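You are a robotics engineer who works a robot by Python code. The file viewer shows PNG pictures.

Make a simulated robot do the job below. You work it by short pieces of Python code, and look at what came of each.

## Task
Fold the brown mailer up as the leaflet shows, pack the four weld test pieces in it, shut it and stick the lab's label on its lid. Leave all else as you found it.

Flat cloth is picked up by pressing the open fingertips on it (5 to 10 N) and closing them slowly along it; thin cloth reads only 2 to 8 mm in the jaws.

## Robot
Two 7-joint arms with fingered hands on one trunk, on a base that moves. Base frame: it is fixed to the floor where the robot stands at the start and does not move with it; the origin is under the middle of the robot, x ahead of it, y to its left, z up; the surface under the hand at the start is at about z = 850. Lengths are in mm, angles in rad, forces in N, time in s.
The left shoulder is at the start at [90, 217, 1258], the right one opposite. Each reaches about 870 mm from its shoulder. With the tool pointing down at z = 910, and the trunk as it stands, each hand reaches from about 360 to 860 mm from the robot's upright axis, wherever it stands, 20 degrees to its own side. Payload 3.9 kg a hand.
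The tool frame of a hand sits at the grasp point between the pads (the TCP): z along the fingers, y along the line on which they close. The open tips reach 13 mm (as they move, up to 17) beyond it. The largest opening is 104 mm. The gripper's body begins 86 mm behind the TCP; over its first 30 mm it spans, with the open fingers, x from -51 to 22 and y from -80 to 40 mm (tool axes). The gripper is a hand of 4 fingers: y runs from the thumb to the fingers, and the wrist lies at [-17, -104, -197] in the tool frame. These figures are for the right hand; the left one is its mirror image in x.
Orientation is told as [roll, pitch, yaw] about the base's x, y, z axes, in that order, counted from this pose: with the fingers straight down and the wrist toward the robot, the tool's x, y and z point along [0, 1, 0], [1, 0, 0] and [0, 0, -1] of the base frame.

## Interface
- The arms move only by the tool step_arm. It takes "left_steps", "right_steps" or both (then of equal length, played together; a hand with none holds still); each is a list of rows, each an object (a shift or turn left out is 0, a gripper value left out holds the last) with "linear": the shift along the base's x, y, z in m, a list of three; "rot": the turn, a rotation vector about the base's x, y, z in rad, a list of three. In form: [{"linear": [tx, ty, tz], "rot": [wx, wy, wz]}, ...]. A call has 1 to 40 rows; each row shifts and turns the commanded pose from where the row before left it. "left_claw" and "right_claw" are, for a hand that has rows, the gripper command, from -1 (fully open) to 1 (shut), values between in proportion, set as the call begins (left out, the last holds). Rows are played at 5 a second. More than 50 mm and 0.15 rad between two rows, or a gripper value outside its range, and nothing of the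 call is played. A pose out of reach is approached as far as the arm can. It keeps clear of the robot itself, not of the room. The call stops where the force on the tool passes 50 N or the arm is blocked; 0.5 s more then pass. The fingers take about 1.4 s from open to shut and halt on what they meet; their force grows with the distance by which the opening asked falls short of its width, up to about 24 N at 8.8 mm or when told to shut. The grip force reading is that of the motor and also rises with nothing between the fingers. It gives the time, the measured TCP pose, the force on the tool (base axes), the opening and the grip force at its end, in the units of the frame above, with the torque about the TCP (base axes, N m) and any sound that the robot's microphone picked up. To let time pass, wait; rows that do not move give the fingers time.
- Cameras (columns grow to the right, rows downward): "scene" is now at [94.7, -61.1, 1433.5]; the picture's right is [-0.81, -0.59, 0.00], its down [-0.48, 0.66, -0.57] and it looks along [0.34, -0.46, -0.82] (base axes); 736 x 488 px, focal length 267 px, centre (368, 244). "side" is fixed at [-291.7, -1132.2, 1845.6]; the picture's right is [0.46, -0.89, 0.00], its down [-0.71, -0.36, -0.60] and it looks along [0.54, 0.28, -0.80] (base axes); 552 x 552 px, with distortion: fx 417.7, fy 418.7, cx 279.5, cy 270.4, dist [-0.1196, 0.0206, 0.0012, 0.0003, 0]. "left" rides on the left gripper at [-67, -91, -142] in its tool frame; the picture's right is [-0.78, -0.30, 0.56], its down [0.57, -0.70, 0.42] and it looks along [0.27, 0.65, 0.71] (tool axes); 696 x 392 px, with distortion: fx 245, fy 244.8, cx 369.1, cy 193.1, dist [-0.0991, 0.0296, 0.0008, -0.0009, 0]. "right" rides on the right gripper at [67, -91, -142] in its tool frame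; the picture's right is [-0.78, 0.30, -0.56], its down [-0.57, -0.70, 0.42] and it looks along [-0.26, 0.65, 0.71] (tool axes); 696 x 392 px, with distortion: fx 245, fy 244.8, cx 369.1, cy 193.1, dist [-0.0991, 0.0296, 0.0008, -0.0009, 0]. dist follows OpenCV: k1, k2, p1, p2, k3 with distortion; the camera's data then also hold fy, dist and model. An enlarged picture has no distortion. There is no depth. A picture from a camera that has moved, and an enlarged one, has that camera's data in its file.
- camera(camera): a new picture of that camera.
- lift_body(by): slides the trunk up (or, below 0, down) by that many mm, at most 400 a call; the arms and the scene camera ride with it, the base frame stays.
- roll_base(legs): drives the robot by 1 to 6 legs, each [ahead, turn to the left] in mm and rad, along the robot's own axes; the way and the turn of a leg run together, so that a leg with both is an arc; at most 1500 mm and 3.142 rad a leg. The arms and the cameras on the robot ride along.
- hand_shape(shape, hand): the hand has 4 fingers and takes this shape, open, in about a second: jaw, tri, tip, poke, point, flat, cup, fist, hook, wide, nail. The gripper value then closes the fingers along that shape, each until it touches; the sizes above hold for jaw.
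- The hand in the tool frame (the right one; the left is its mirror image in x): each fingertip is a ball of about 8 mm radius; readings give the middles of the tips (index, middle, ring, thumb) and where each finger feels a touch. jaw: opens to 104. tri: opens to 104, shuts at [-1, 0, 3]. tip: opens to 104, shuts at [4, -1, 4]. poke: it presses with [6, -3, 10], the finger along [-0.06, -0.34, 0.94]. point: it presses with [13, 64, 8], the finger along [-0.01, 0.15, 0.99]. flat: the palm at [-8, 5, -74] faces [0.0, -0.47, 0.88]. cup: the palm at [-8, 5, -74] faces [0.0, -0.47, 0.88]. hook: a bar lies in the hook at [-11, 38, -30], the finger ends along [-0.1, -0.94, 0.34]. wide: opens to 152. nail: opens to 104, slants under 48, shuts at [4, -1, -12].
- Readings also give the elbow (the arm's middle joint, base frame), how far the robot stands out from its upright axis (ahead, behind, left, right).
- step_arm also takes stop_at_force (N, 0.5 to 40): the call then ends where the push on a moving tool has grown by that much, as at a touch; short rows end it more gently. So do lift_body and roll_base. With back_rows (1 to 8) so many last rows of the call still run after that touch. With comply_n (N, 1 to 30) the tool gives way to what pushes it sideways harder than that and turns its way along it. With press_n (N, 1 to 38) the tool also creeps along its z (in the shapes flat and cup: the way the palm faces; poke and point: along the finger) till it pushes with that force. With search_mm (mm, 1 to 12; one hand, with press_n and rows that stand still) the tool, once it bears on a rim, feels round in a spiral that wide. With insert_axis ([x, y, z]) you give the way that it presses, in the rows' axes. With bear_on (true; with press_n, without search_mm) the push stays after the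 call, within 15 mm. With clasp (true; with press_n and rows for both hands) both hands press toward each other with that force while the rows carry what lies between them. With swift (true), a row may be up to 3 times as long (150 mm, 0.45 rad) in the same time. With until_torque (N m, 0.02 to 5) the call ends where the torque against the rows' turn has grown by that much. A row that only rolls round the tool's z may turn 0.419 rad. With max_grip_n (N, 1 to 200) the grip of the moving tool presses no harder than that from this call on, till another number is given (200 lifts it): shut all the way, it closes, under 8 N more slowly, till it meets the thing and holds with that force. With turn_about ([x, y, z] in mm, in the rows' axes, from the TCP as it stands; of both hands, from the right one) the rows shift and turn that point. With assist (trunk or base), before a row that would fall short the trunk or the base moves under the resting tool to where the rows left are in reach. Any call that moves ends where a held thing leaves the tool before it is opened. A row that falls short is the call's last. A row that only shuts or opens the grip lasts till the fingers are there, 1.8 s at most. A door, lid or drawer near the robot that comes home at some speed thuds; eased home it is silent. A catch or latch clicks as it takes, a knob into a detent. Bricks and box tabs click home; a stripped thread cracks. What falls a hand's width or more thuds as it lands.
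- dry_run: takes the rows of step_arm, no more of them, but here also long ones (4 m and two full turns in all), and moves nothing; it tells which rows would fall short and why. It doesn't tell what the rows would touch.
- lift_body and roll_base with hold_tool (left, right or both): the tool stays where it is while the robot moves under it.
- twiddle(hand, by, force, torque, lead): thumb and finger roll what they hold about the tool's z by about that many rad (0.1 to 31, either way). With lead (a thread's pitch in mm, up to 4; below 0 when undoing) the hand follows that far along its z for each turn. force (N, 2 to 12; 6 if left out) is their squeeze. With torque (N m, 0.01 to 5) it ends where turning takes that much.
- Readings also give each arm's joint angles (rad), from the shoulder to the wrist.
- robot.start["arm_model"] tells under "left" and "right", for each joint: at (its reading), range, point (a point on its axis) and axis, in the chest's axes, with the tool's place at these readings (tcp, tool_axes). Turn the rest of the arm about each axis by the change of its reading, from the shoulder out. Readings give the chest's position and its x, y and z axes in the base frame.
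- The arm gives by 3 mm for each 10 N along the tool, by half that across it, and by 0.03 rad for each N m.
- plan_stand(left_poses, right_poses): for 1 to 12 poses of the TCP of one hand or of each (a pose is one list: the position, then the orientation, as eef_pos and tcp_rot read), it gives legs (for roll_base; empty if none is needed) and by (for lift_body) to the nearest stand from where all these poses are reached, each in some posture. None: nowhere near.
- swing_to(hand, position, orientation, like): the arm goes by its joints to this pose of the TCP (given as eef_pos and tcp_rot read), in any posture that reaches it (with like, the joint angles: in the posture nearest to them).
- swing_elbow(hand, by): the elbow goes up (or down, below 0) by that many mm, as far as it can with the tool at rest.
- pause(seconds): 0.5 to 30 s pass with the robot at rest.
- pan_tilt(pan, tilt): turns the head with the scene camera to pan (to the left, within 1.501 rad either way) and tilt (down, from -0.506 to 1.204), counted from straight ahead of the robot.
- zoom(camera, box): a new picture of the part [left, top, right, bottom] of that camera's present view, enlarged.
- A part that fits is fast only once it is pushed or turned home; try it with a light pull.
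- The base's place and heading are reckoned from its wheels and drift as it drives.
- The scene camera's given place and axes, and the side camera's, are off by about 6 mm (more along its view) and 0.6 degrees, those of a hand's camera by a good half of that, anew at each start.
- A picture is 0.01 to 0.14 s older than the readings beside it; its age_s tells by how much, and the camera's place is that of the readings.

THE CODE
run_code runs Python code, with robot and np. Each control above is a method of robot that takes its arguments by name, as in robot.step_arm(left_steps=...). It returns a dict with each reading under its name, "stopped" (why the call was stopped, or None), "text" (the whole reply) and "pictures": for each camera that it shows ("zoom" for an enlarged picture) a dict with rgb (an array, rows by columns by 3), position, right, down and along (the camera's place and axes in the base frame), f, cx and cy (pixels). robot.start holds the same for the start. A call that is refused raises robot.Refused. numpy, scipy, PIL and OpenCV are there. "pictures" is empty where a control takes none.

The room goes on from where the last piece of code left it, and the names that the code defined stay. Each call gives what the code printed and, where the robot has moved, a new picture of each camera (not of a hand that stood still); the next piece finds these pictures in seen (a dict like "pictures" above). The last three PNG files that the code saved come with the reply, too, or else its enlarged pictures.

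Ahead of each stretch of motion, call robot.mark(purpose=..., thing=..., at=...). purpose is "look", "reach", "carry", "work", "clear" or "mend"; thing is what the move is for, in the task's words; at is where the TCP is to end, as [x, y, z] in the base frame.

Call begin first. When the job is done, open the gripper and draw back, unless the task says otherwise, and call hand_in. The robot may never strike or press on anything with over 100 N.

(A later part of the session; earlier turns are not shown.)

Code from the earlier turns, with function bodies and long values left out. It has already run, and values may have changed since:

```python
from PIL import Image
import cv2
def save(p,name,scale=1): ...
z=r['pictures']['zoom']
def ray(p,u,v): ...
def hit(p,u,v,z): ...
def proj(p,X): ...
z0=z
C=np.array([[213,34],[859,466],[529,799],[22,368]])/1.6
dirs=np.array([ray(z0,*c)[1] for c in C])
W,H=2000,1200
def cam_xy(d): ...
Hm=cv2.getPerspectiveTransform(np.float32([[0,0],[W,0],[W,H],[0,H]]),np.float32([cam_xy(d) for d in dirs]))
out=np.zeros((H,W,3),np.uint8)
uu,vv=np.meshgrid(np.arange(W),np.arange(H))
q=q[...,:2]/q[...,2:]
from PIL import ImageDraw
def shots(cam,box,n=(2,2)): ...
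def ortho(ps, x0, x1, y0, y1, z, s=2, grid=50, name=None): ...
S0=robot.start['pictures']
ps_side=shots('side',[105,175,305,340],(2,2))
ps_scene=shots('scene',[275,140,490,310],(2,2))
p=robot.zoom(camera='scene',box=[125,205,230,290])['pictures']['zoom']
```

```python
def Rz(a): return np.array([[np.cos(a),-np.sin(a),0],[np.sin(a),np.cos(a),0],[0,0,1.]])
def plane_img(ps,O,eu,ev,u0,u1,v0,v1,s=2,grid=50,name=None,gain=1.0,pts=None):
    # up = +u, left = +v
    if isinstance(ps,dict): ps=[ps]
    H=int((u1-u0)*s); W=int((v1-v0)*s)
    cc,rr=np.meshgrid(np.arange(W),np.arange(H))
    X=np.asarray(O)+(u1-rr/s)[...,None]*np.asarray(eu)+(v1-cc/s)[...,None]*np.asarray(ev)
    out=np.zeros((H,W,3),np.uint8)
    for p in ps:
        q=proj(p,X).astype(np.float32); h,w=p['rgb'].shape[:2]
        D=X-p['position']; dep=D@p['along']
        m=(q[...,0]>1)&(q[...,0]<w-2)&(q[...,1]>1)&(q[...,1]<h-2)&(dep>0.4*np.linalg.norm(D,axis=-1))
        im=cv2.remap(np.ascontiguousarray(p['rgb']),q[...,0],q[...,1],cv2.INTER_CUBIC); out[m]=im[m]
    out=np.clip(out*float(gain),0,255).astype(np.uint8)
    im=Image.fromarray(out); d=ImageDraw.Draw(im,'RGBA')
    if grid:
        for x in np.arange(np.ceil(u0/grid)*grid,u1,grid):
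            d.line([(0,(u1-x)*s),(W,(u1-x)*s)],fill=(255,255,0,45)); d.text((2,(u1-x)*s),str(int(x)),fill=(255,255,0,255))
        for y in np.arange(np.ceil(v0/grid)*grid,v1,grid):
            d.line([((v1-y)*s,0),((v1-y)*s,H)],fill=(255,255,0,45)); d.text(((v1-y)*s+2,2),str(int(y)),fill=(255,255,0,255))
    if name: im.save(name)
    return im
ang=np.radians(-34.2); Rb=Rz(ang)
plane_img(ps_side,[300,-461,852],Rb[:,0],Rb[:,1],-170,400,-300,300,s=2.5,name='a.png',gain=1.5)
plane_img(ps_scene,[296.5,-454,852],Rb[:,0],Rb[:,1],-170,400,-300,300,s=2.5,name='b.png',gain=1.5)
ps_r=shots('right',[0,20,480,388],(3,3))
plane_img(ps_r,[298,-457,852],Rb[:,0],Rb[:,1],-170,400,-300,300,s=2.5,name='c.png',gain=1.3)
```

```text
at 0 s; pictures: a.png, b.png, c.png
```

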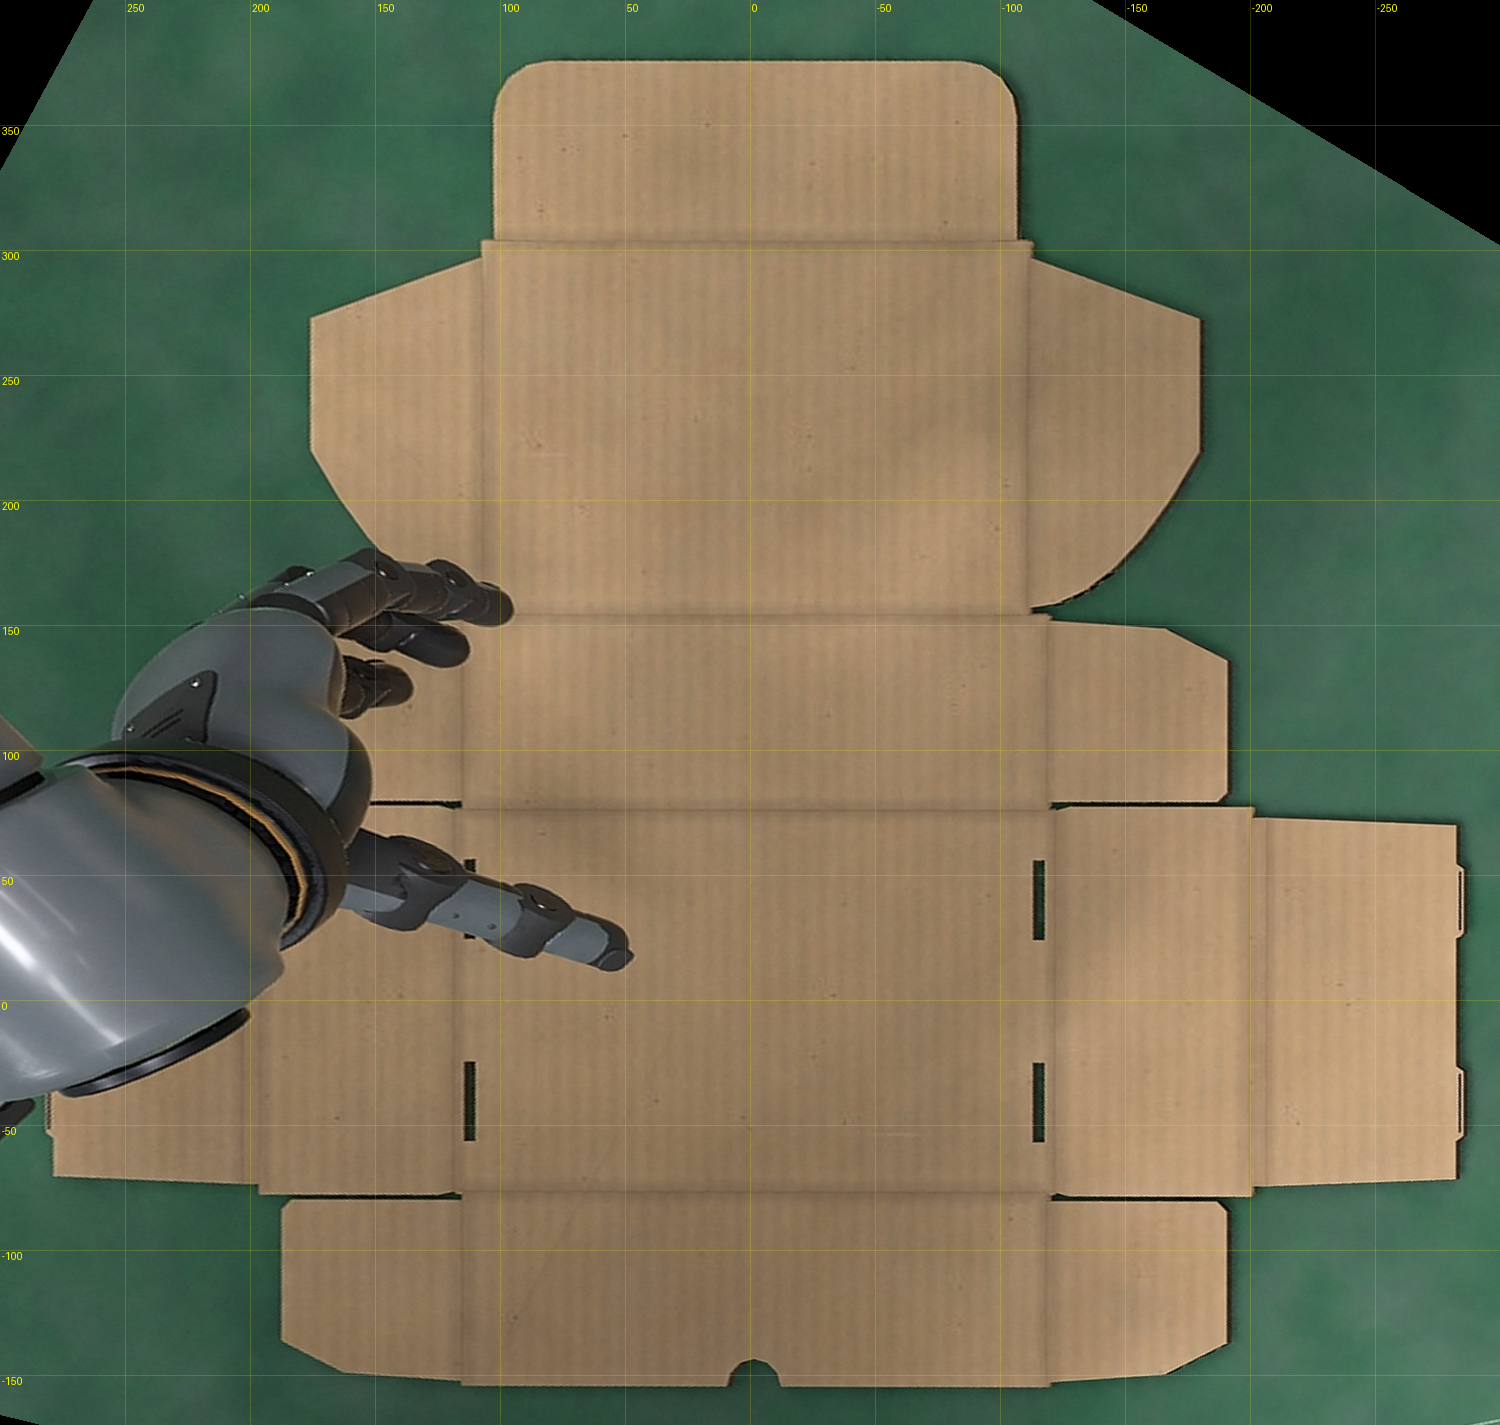

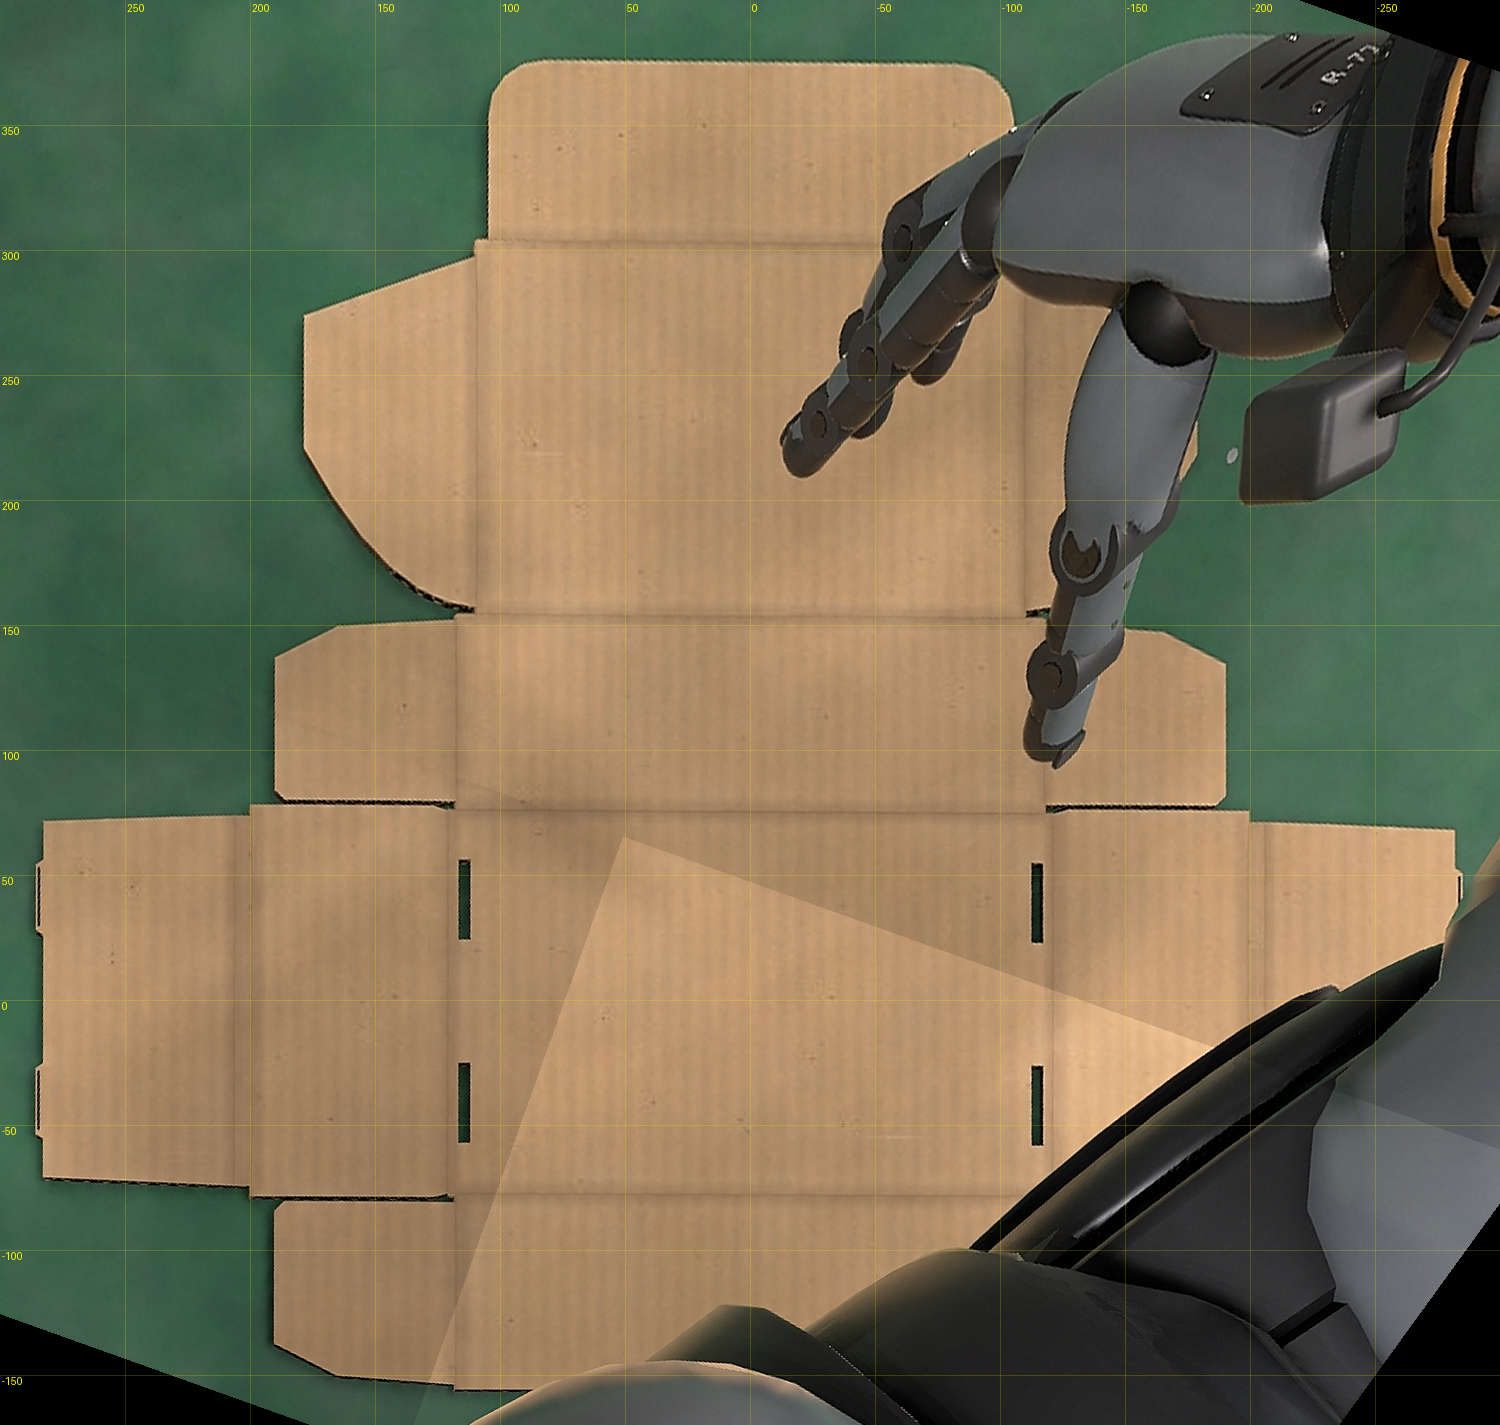

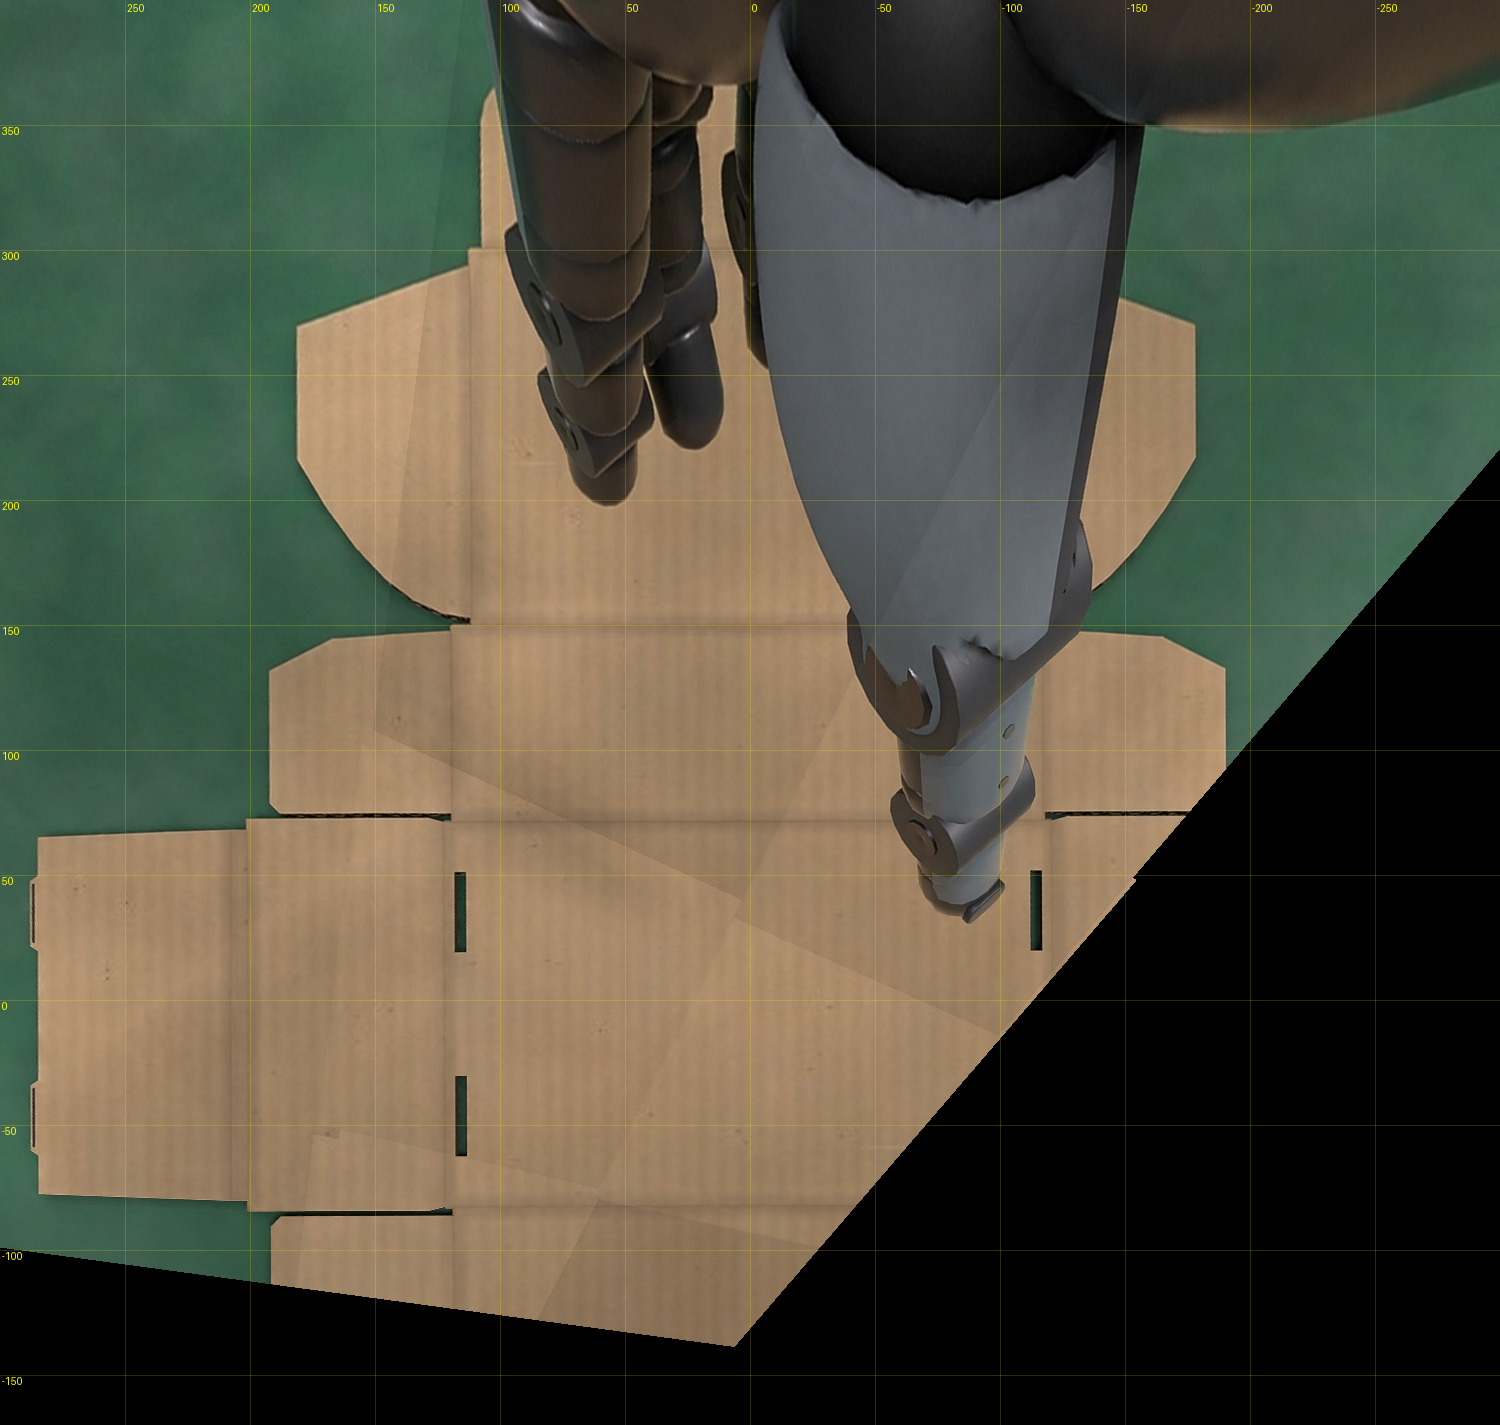

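```python
def tile(ims,name,cols=None,h=None):
    ims=[Image.fromarray(np.asarray(i['rgb'])) if isinstance(i,dict) else i for i in ims]
    if h: ims=[i.resize((int(i.width*h/i.height),h),Image.LANCZOS) for i in ims]
    cols=cols or len(ims); rows=(len(ims)+cols-1)//cols
    w=max(i.width for i in ims); hh=max(i.height for i in ims)
    o=Image.new('RGB',(w*cols,hh*rows))
    for k,i in enumerate(ims): o.paste(i,((k%cols)*w,(k//cols)*hh))
    o.save(name); return o
def Z(cam,box): return robot.zoom(camera=cam,box=[int(b) for b in box])['pictures']['zoom']
def br(p,g=0.6): 
    return Image.fromarray((255*(np.asarray(p['rgb'])/255.)**g).astype(np.uint8))
a=Z('right',[290,295,406,360]); b=Z('right',[350,145,466,210]); c=Z('left',[330,285,446,350]); d=Z('left',[270,145,386,210])
tile([br(a),br(b),br(c),br(d)],'a.png',2)
a=Z('scene',[350,125,470,205]); b=Z('scene',[80,150,200,230])
tile([br(a),br(b)],'b.png',2)
a=Z('side',[125,160,225,260]); b=Z('side',[70,50,170,150])
tile([br(a),br(b)],'c.png',2,h=800)
```

```text
at 0 s; pictures: a.png, b.png, c.png
```

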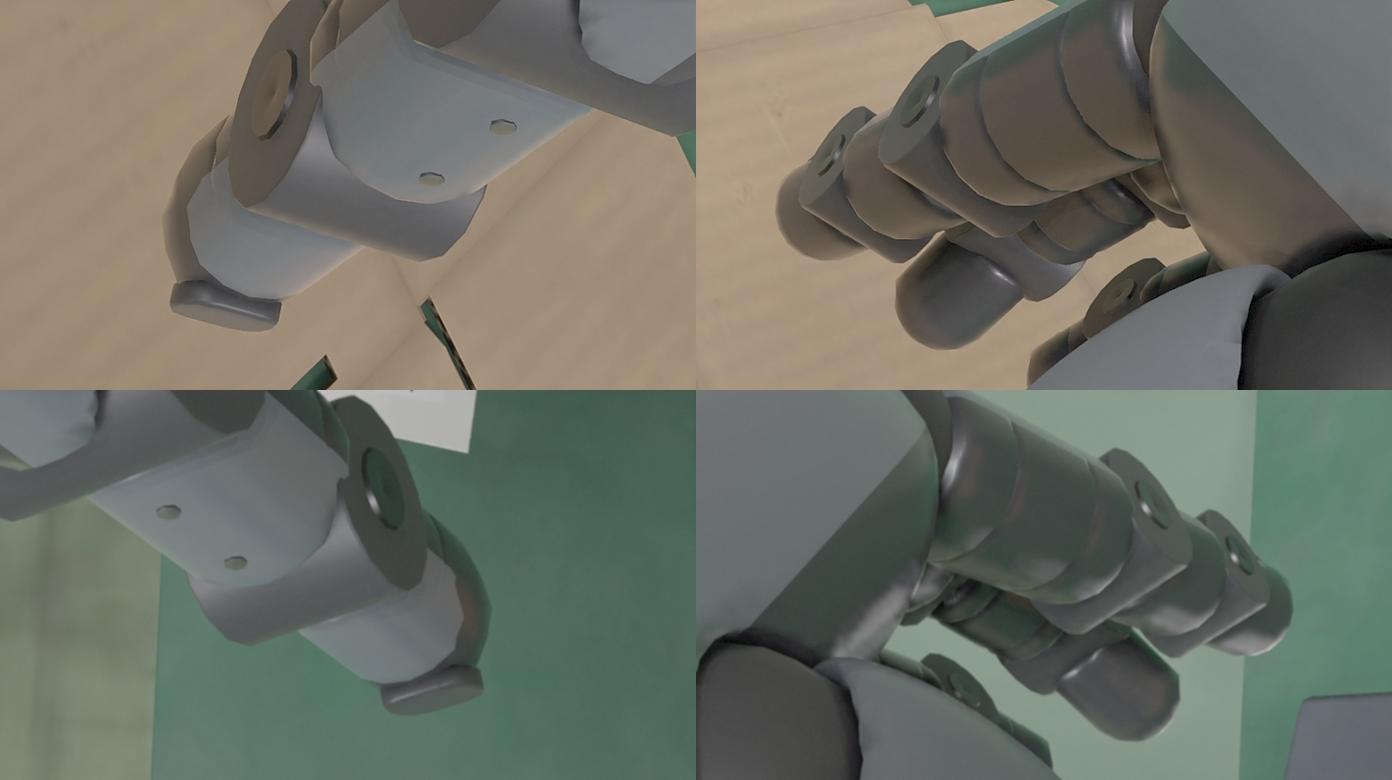

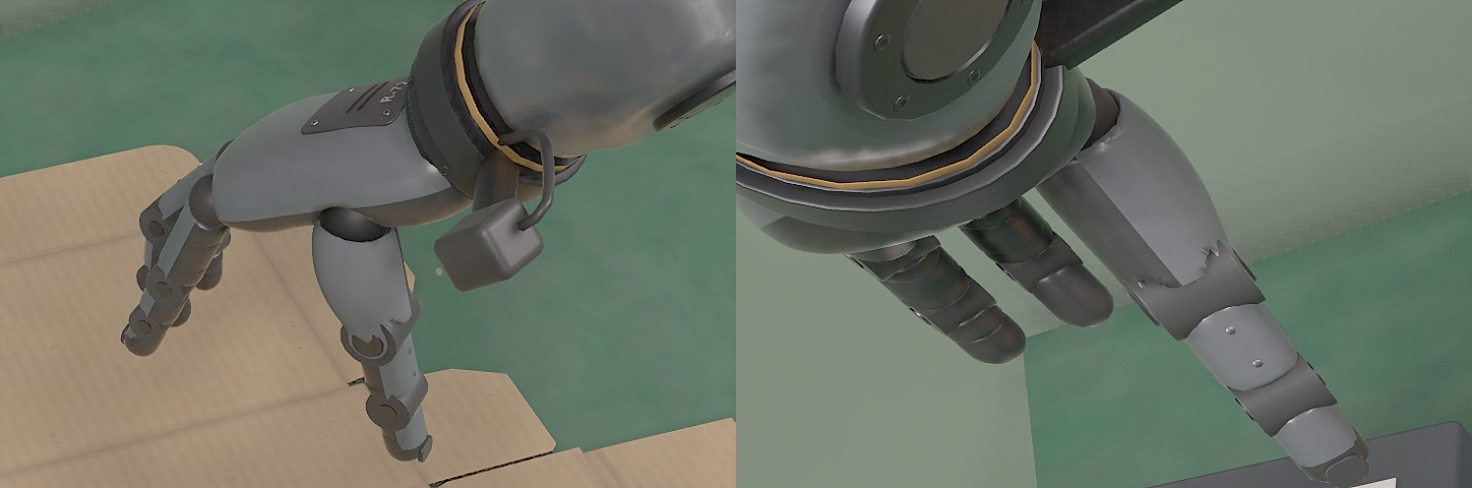

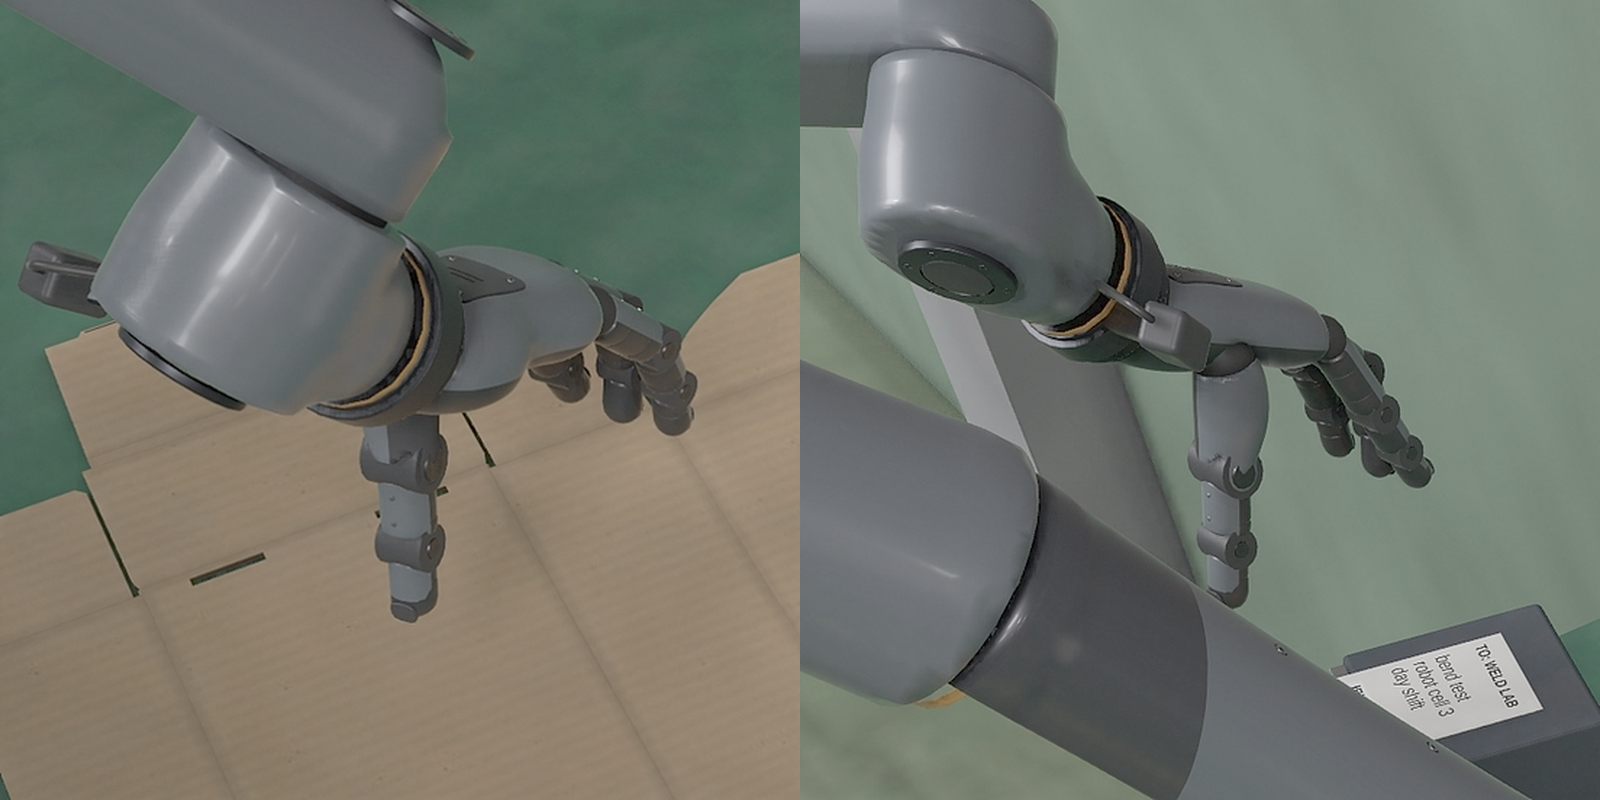

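```python
from scipy.spatial.transform import Rotation as Rot
R0=np.array([[0,1,0],[1,0,0],[0,0,-1.]]).T
def rpy2R(r): return Rot.from_euler('xyz',r).as_matrix()@R0
def R2rpy(R): return Rot.from_matrix(R@R0.T).as_euler('xyz')
ST=robot.start
def pose(h,st=None):
    st=st or ST; return np.array(st[h+'_eef_pos'],float),rpy2R(st[h+'_tcp_rot'])
p,R=pose('right')
ps=shots('scene',[360,90,500,205],(1,1))
a=plane_img(ps,p+R@[8,0,0],-R[:,2],R[:,1],-30,220,-150,100,s=3.2,grid=20,gain=1.5)
p,R=pose('left')
ps=shots('side',[65,35,160,135],(1,1))
b=plane_img(ps,p+R@[-8,0,0],-R[:,2],R[:,1],-30,220,-150,100,s=3.2,grid=20,gain=1.5)
tile([a,b],'a.png')
p,R=pose('right')
ps=shots('right',[290,120,560,388],(2,2))
a=plane_img(ps,p+R@[8,0,0],-R[:,2],R[:,1],-30,120,-100,100,s=4,grid=20,gain=1.5,name='b.png')
```

```text
at 0 s; pictures: a.png, b.png
```

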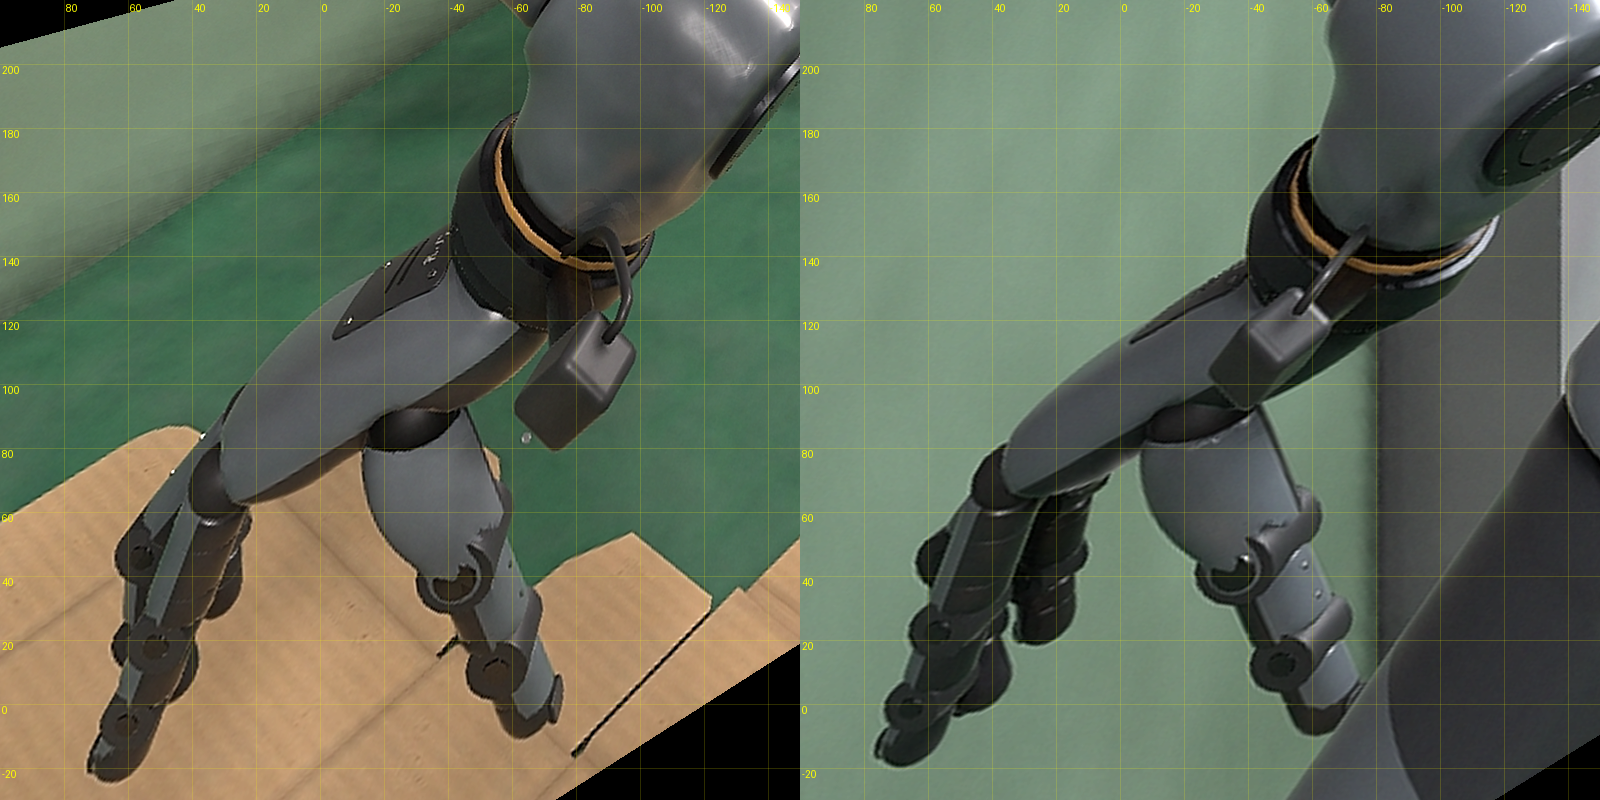

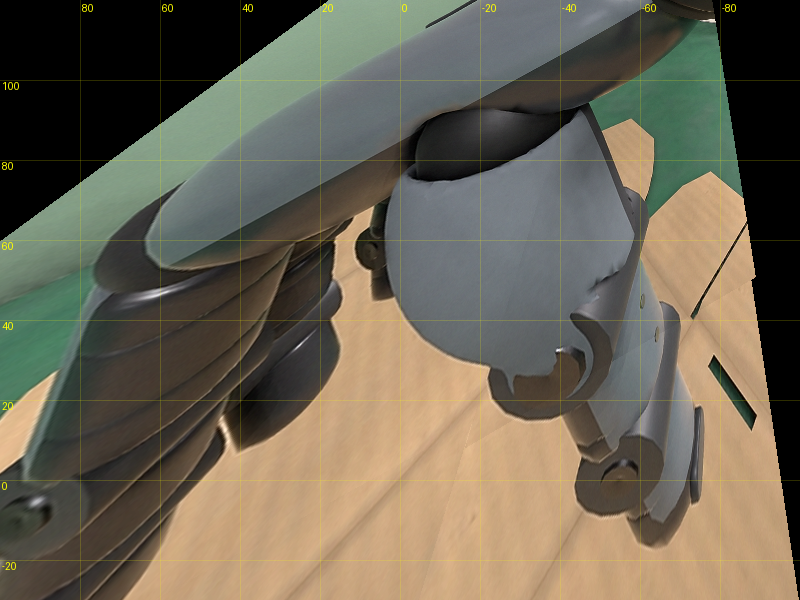

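```python
from scipy.optimize import least_squares
AM=robot.start['arm_model']
def rodr(a,t):
    K=np.array([[0,-a[2],a[1]],[a[2],0,-a[0]],[-a[1],a[0],0]]); return np.eye(3)+np.sin(t)*K+(1-np.cos(t))*K@K
MD={h:dict(at=np.array(AM[h]['at']),rng=np.array(AM[h]['range']),pt=np.array(AM[h]['point']),ax=np.array(AM[h]['axis'])/np.linalg.norm(AM[h]['axis'],axis=1)[:,None],tcp=np.array(AM[h]['tcp']),R=np.array(AM[h]['tool_axes']).T) for h in AM}
def fk(h,q,full=False):
    m=MD[h]; R=np.eye(3); t=np.zeros(3); P=[];A=[]
    for i in range(7):
        P.append(R@m['pt'][i]+t); A.append(R@m['ax'][i])
        Ri=rodr(m['ax'][i],q[i]-m['at'][i]); t=t+R@(m['pt'][i]-Ri@m['pt'][i]); R=R@Ri
    p=R@m['tcp']+t; Rt=R@m['R']
    return (p,Rt,np.array(P),np.array(A)) if full else (p,Rt)
def ik(h,p,R,q0,qref=None,it=60,w=0.05):
    m=MD[h]; q=np.array(q0,float); lo=m['rng'][:,0]+0.03; hi=m['rng'][:,1]-0.03
    for k in range(it):
        pp,Rt,P,A=fk(h,q,True)
        e=np.r_[(p-pp)/300,Rot.from_matrix(R@Rt.T).as_rotvec()]
        J=np.vstack([np.cross(A,pp-P).T/300,A.T])
        free=np.ones(7,bool)
        for _ in range(3):
            Jf=J*free; Ji=Jf.T@np.linalg.inv(Jf@Jf.T+1e-3*np.eye(6))
            dq=Ji@e
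            if qref is not None and k<it-8: dq+=(np.eye(7)-Ji@Jf)@((qref-q)*free)*w*4
            bad=((q+dq<lo)&(dq<0)&(q<lo+1e-6))|((q+dq>hi)&(dq>0)&(q>hi-1e-6))
            if not (bad&free).any(): break
            free&=~bad
        n=np.abs(dq).max()
        if n>0.4: dq*=0.4/n
        q=np.clip(q+dq,lo,hi)
        if qref is None and np.linalg.norm(e)<1e-4: break
    pp,Rt=fk(h,q)
    return q,np.linalg.norm(p-pp),np.linalg.norm(Rot.from_matrix(R@Rt.T).as_rotvec())
for h in MD: 
    m=MD[h]; print(h,np.linalg.norm(np.diff(m['pt'],axis=0),axis=1).round(), np.linalg.norm(m['pt'][5]-m['pt'][3]), np.linalg.norm(m['pt'][3]-m['pt'][1]))
    print(' zero pose',fk(h,np.zeros(7),True)[2].round(), fk(h,np.zeros(7),True)[3].round(2))
def E(r=0,p=0,y=0): return rpy2R(np.radians([r,p,y]))
rng=np.random.default_rng(0)
def allik(h,p,R,n=25):
    out=[]
    for k in range(n):
        q0=rng.uniform(MD[h]['rng'][:,0],MD[h]['rng'][:,1])
        q,ep,er=ik(h,p,R,q0,qref=MD[h]['rng'].mean(1),it=60)
        if ep<1 and er<0.01 and not any(np.abs(q-o).max()<0.3 for o in out): out.append(q)
    return out
for h,p,R in [('right',[490,-40,880-1236],E()),('left',[490,40,880-1236],E(y=-60))]:
    for q in allik(h,np.array(p,float),R): print(h,q.round(2),fk(h,q,True)[2][3].round())
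p=Z('side',[0,230,200,450]); save(p,'a.png',1.5)
p=Z('side',[0,0,220,220]); save(p,'b.png',1.5)
```

```text
left [ 69.  87. 205. 113. 240.  55.] 342.8880137887587 290.7152042807531
 zero pose [[  70.  154.    0.]
 [  70.  223.    0.]
 [  70.  223.  -87.]
 [ 100.  223. -289.]
 [  70.  223. -398.]
 [  70.  285. -630.]
 [  70.  285. -685.]] [[ 0.   -0.96 -0.3 ]
 [ 1.   -0.    0.  ]
 [-0.    0.    1.  ]
 [-0.   -1.    0.  ]
 [-0.   -0.    1.  ]
 [-0.   -1.    0.  ]
 [-0.    0.    1.  ]]
right [ 70.  87. 205. 113. 240.  55.] 343.75347270973134 290.67765652007034
 zero pose [[  70. -153.    0.]
 [  70. -223.    0.]
 [  70. -223.  -87.]
 [ 100. -223. -289.]
 [  70. -223. -398.]
 [  70. -285. -630.]
 [  70. -284. -685.]] [[ 0.   -0.96  0.3 ]
 [-1.    0.   -0.  ]
 [ 0.   -0.   -1.  ]
 [-0.   -1.    0.  ]
 [ 0.   -0.   -1.  ]
 [-0.   -1.    0.  ]
 [ 0.   -0.   -1.  ]]
right [ 1.48  0.84 -1.72  1.94 -2.38  1.11 -1.42] [ 352. -343.   28.]
right [ 0.12  0.18 -0.73  1.99 -0.24 -1.49  0.78] [ 130. -255. -283.]
left [ 0.65  0.9  -0.88  1.75 -1.91  0.88  2.87] [ 251.  415. -133.]
left [ 0.54  0.85 -0.92  2.08  0.87 -0.97  0.1 ] [ 229.  411. -161.]
left [ 1.99  0.67 -2.39  1.78 -2.32 -0.05 -1.91] [350. 269. 142.]
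at 0 s; pictures: a.png, b.png
```

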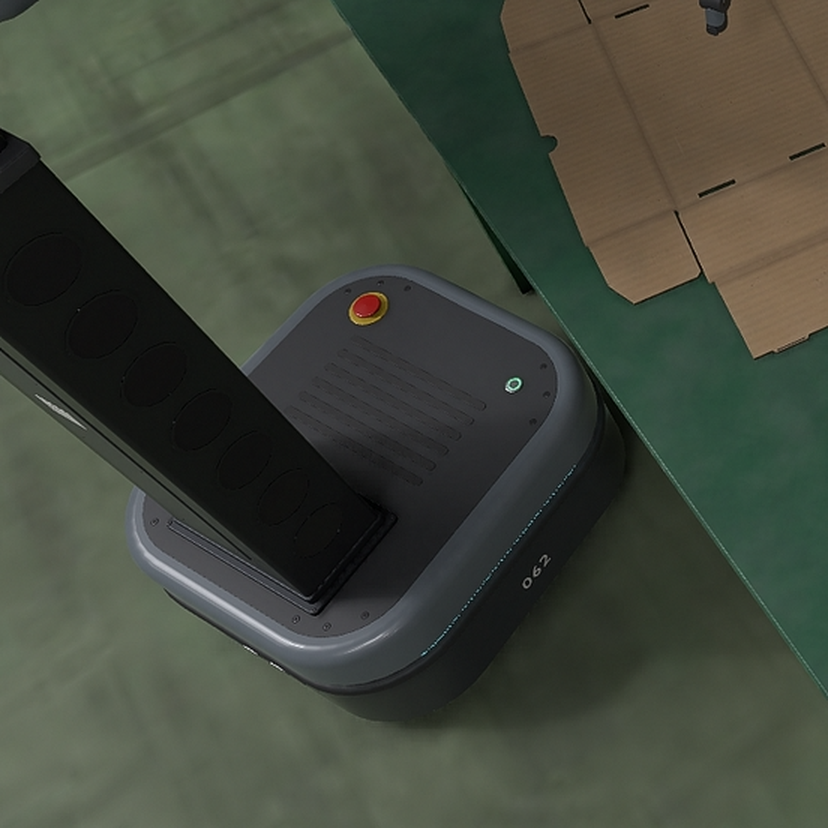

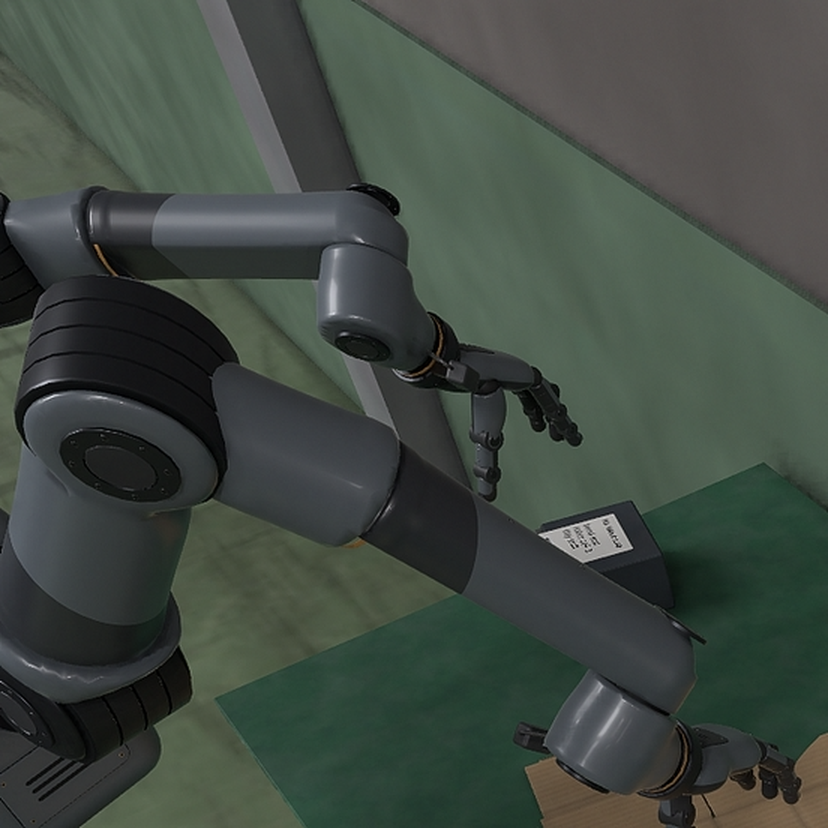

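```python
ortho([S0['side']],-900,900,-1500,1200,0,s=0.4,grid=200,name='a.png')
C0=np.array([295.3,-454.0,850.]); 
tgt=C0[:2]+(Rb@[-495,-30,0])[:2]; print(tgt)
def legs_to(cur,tgt,th,t1):
    x,y,h=cur; t2=th-h-t1
    e=lambda a:np.array([np.cos(a),np.sin(a)])
    c=np.linalg.solve(np.c_[e(h+t1/2),e(h+t1+t2/2)],np.array(tgt)-[x,y])
    L=lambda c,t: c*(t/2)/np.sin(t/2) if abs(t)>1e-6 else c
    return [[float(L(c[0],t1)),float(t1)],[float(L(c[1],t2)),float(t2)]]
for t1 in [-1.0,-1.2,-1.4]: print(legs_to(ST['robot x, y, heading'],tgt,ang,t1))
```

```text
[-130.9673856  -200.58114519]
[[-824.5475475282552, -1.0], [815.8473931707647, 0.40309739581793924]]
[[-816.2059770880902, -1.2], [824.1891588545099, 0.6030973958179392]]
[[-801.8183406183249, -1.4], [827.1131499895919, 0.8030973958179392]]
at 0 s; pictures: a.png
```

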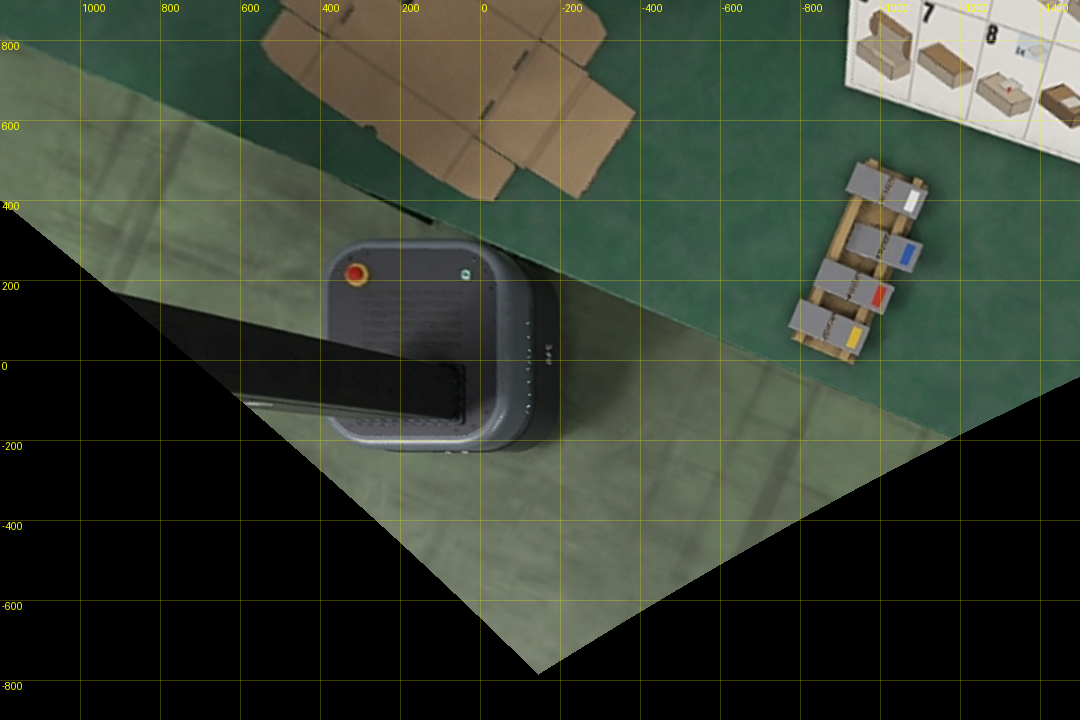

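```python
from scipy.optimize import minimize
def roll_sim(cur,legs,n=10):
    x,y,h=cur; P=[]
    for a,t in legs:
        for k in range(n):
            x+=a/n*np.cos(h+t/n/2); y+=a/n*np.sin(h+t/n/2); h+=t/n; P.append([x,y,h])
    return np.array(P)
nrm=np.array([np.cos(np.radians(-23)),np.sin(np.radians(-23))])
def plan_roll(cur,tgt,th,hmax=0.0,nmax=0,N=3,tries=20):
    best=None
    for k in range(tries):
        x0=rng.normal(size=2*N)*0.7
        f=lambda x: np.sum(np.sqrt(x.reshape(-1,2)[:,0]**2+(x.reshape(-1,2)[:,1])**2+1e-6))
        L=lambda x: x.reshape(-1,2)*[250,1]
        r=minimize(f,x0,method='SLSQP',constraints=[dict(type='eq',fun=lambda x:(roll_sim(cur,L(x))[-1]-[*tgt,th])/[250,250,1]),
           dict(type='ineq',fun=lambda x:np.r_[hmax-roll_sim(cur,L(x))[:,2],(nmax-roll_sim(cur,L(x))[:,:2]@nrm)/250])])
        if r.success and (best is None or r.fun<best.fun): best=r
    return L(best.x),best.fun
legs,c=plan_roll(ST['robot x, y, heading'],tgt,ang); print(legs.round(3),c); print(roll_sim(ST['robot x, y, heading'],legs,3).round(2))
```

```text
[[-345.074   -0.   ]
 [  52.546   -1.001]
 [ 248.96     0.404]] 3.477622360074724
[[-1.1762e+02  8.0000e-01 -0.0000e+00]
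 [-2.3265e+02  8.0000e-01 -0.0000e+00]
 [-3.4767e+02  8.0000e-01 -0.0000e+00]
 [-3.3040e+02 -2.1100e+00 -3.3000e-01]
 [-3.1503e+02 -1.0510e+01 -6.7000e-01]
 [-3.0327e+02 -2.3480e+01 -1.0000e+00]
 [-2.5389e+02 -9.0180e+01 -8.7000e-01]
 [-1.9600e+02 -1.4965e+02 -7.3000e-01]
 [-1.3066e+02 -2.0081e+02 -6.0000e-01]]
at 0 s; pictures: none, as the robot has not moved
```

```python
cur=ST['robot x, y, heading']
def f(x): return (roll_sim(cur,[[x[0],0],[0,x[1]],[x[2],0.62],[0,ang-x[1]-0.62]],20)[-1][:2]-tgt)
def g(x): return (roll_sim(cur,[[x[0],0],[0,x[1]],[x[2],ang-x[1]]],20)[-1][:2]-tgt)
s=least_squares(lambda x:np.r_[g(x),100*(x[1]+1.35)],[-250,-1.3,250]).x
legs=[[float(s[0]),0.0],[0.0,float(s[1])],[float(s[2]),float(ang-s[1])]]; print(legs)
KEYS=['eef_pos','tcp_rot','ft_force','torque','opening','fingertips','joint angles']
def upd(r,show=''):
    global ST
    ST={**ST,**{k:v for k,v in r.items() if k!='pictures'}}
    if r.get('stopped'): print('STOPPED:',r['stopped'])
    for l in r['text'].split('\n'):
        if any(w in l.lower() for w in ['sound','click','thud','touch','short','crack','heard']): print('  >',l)
    return r
robot.mark(purpose='reach',thing='brown mailer',at=[295,-454,950])
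r=upd(robot.roll_base(legs=legs)); print(r['text'])
r=upd(robot.pan_tilt(pan=0.05,tilt=0.93))
```

```text
[[-265.35615394068105, 0.0], [0.0, -1.35], [249.39511383495315, 0.7530973958179393]]
clock: 7.8
left_eef_pos: [308.9, -624.3, 1072.7]
left_tcp_rot: [0.001, -0.001, -0.594]
left_ft_force: [-0.1, 0.6, 0.4]
left_torque: [0.01, 0.01, -0.05]
left_opening: 103.9
left_grip_force: 0.0
left_shape: jaw
left_fingertips: [[-12.2, 58.5, 3.4], [11.2, 60.0, 3.8], [34.1, 60.7, 0.4], [-0.3, -59.8, 0.9]]
left_joint angles: [1.639, 0.485, -1.286, 1.328, -2.059, 1.358, -1.913]
left_elbow: [317.4, -221.3, 1290.5]
right_eef_pos: [-131.4, -807.3, 974.4]
right_tcp_rot: [0.001, 0.0, -0.594]
right_ft_force: [0.2, 0.3, 0.9]
right_torque: [-0.01, -0.01, -0.02]
right_opening: 103.6
right_grip_force: 0.1
right_shape: jaw
right_fingertips: [[12.1, 59.2, 3.6], [-10.8, 60.0, 4.3], [-35.0, 59.4, -0.7], [0.3, -59.9, 1.2]]
right_joint angles: [-0.072, 2.56, -0.887, 2.056, -2.304, -0.346, -1.822]
right_elbow: [-270.1, -585.8, 1464.6]
trunk travel left (down, up): [-690.0, 250.0]
robot x, y, heading: [-127.8, -205.3, -0.593]
stands out: [674.0, 240.0, 303.0, 587.0]
chest position: [-125.5, -201.6, 1235.5]
chest axes: [[0.8293, -0.5588, 0.0003], [0.5588, 0.8293, 0.0002], [-0.0004, 0.0, 1.0]]
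head pan, tilt: [-0.941, 0.962]
at 10 s; pictures: scene, right, left, side
```

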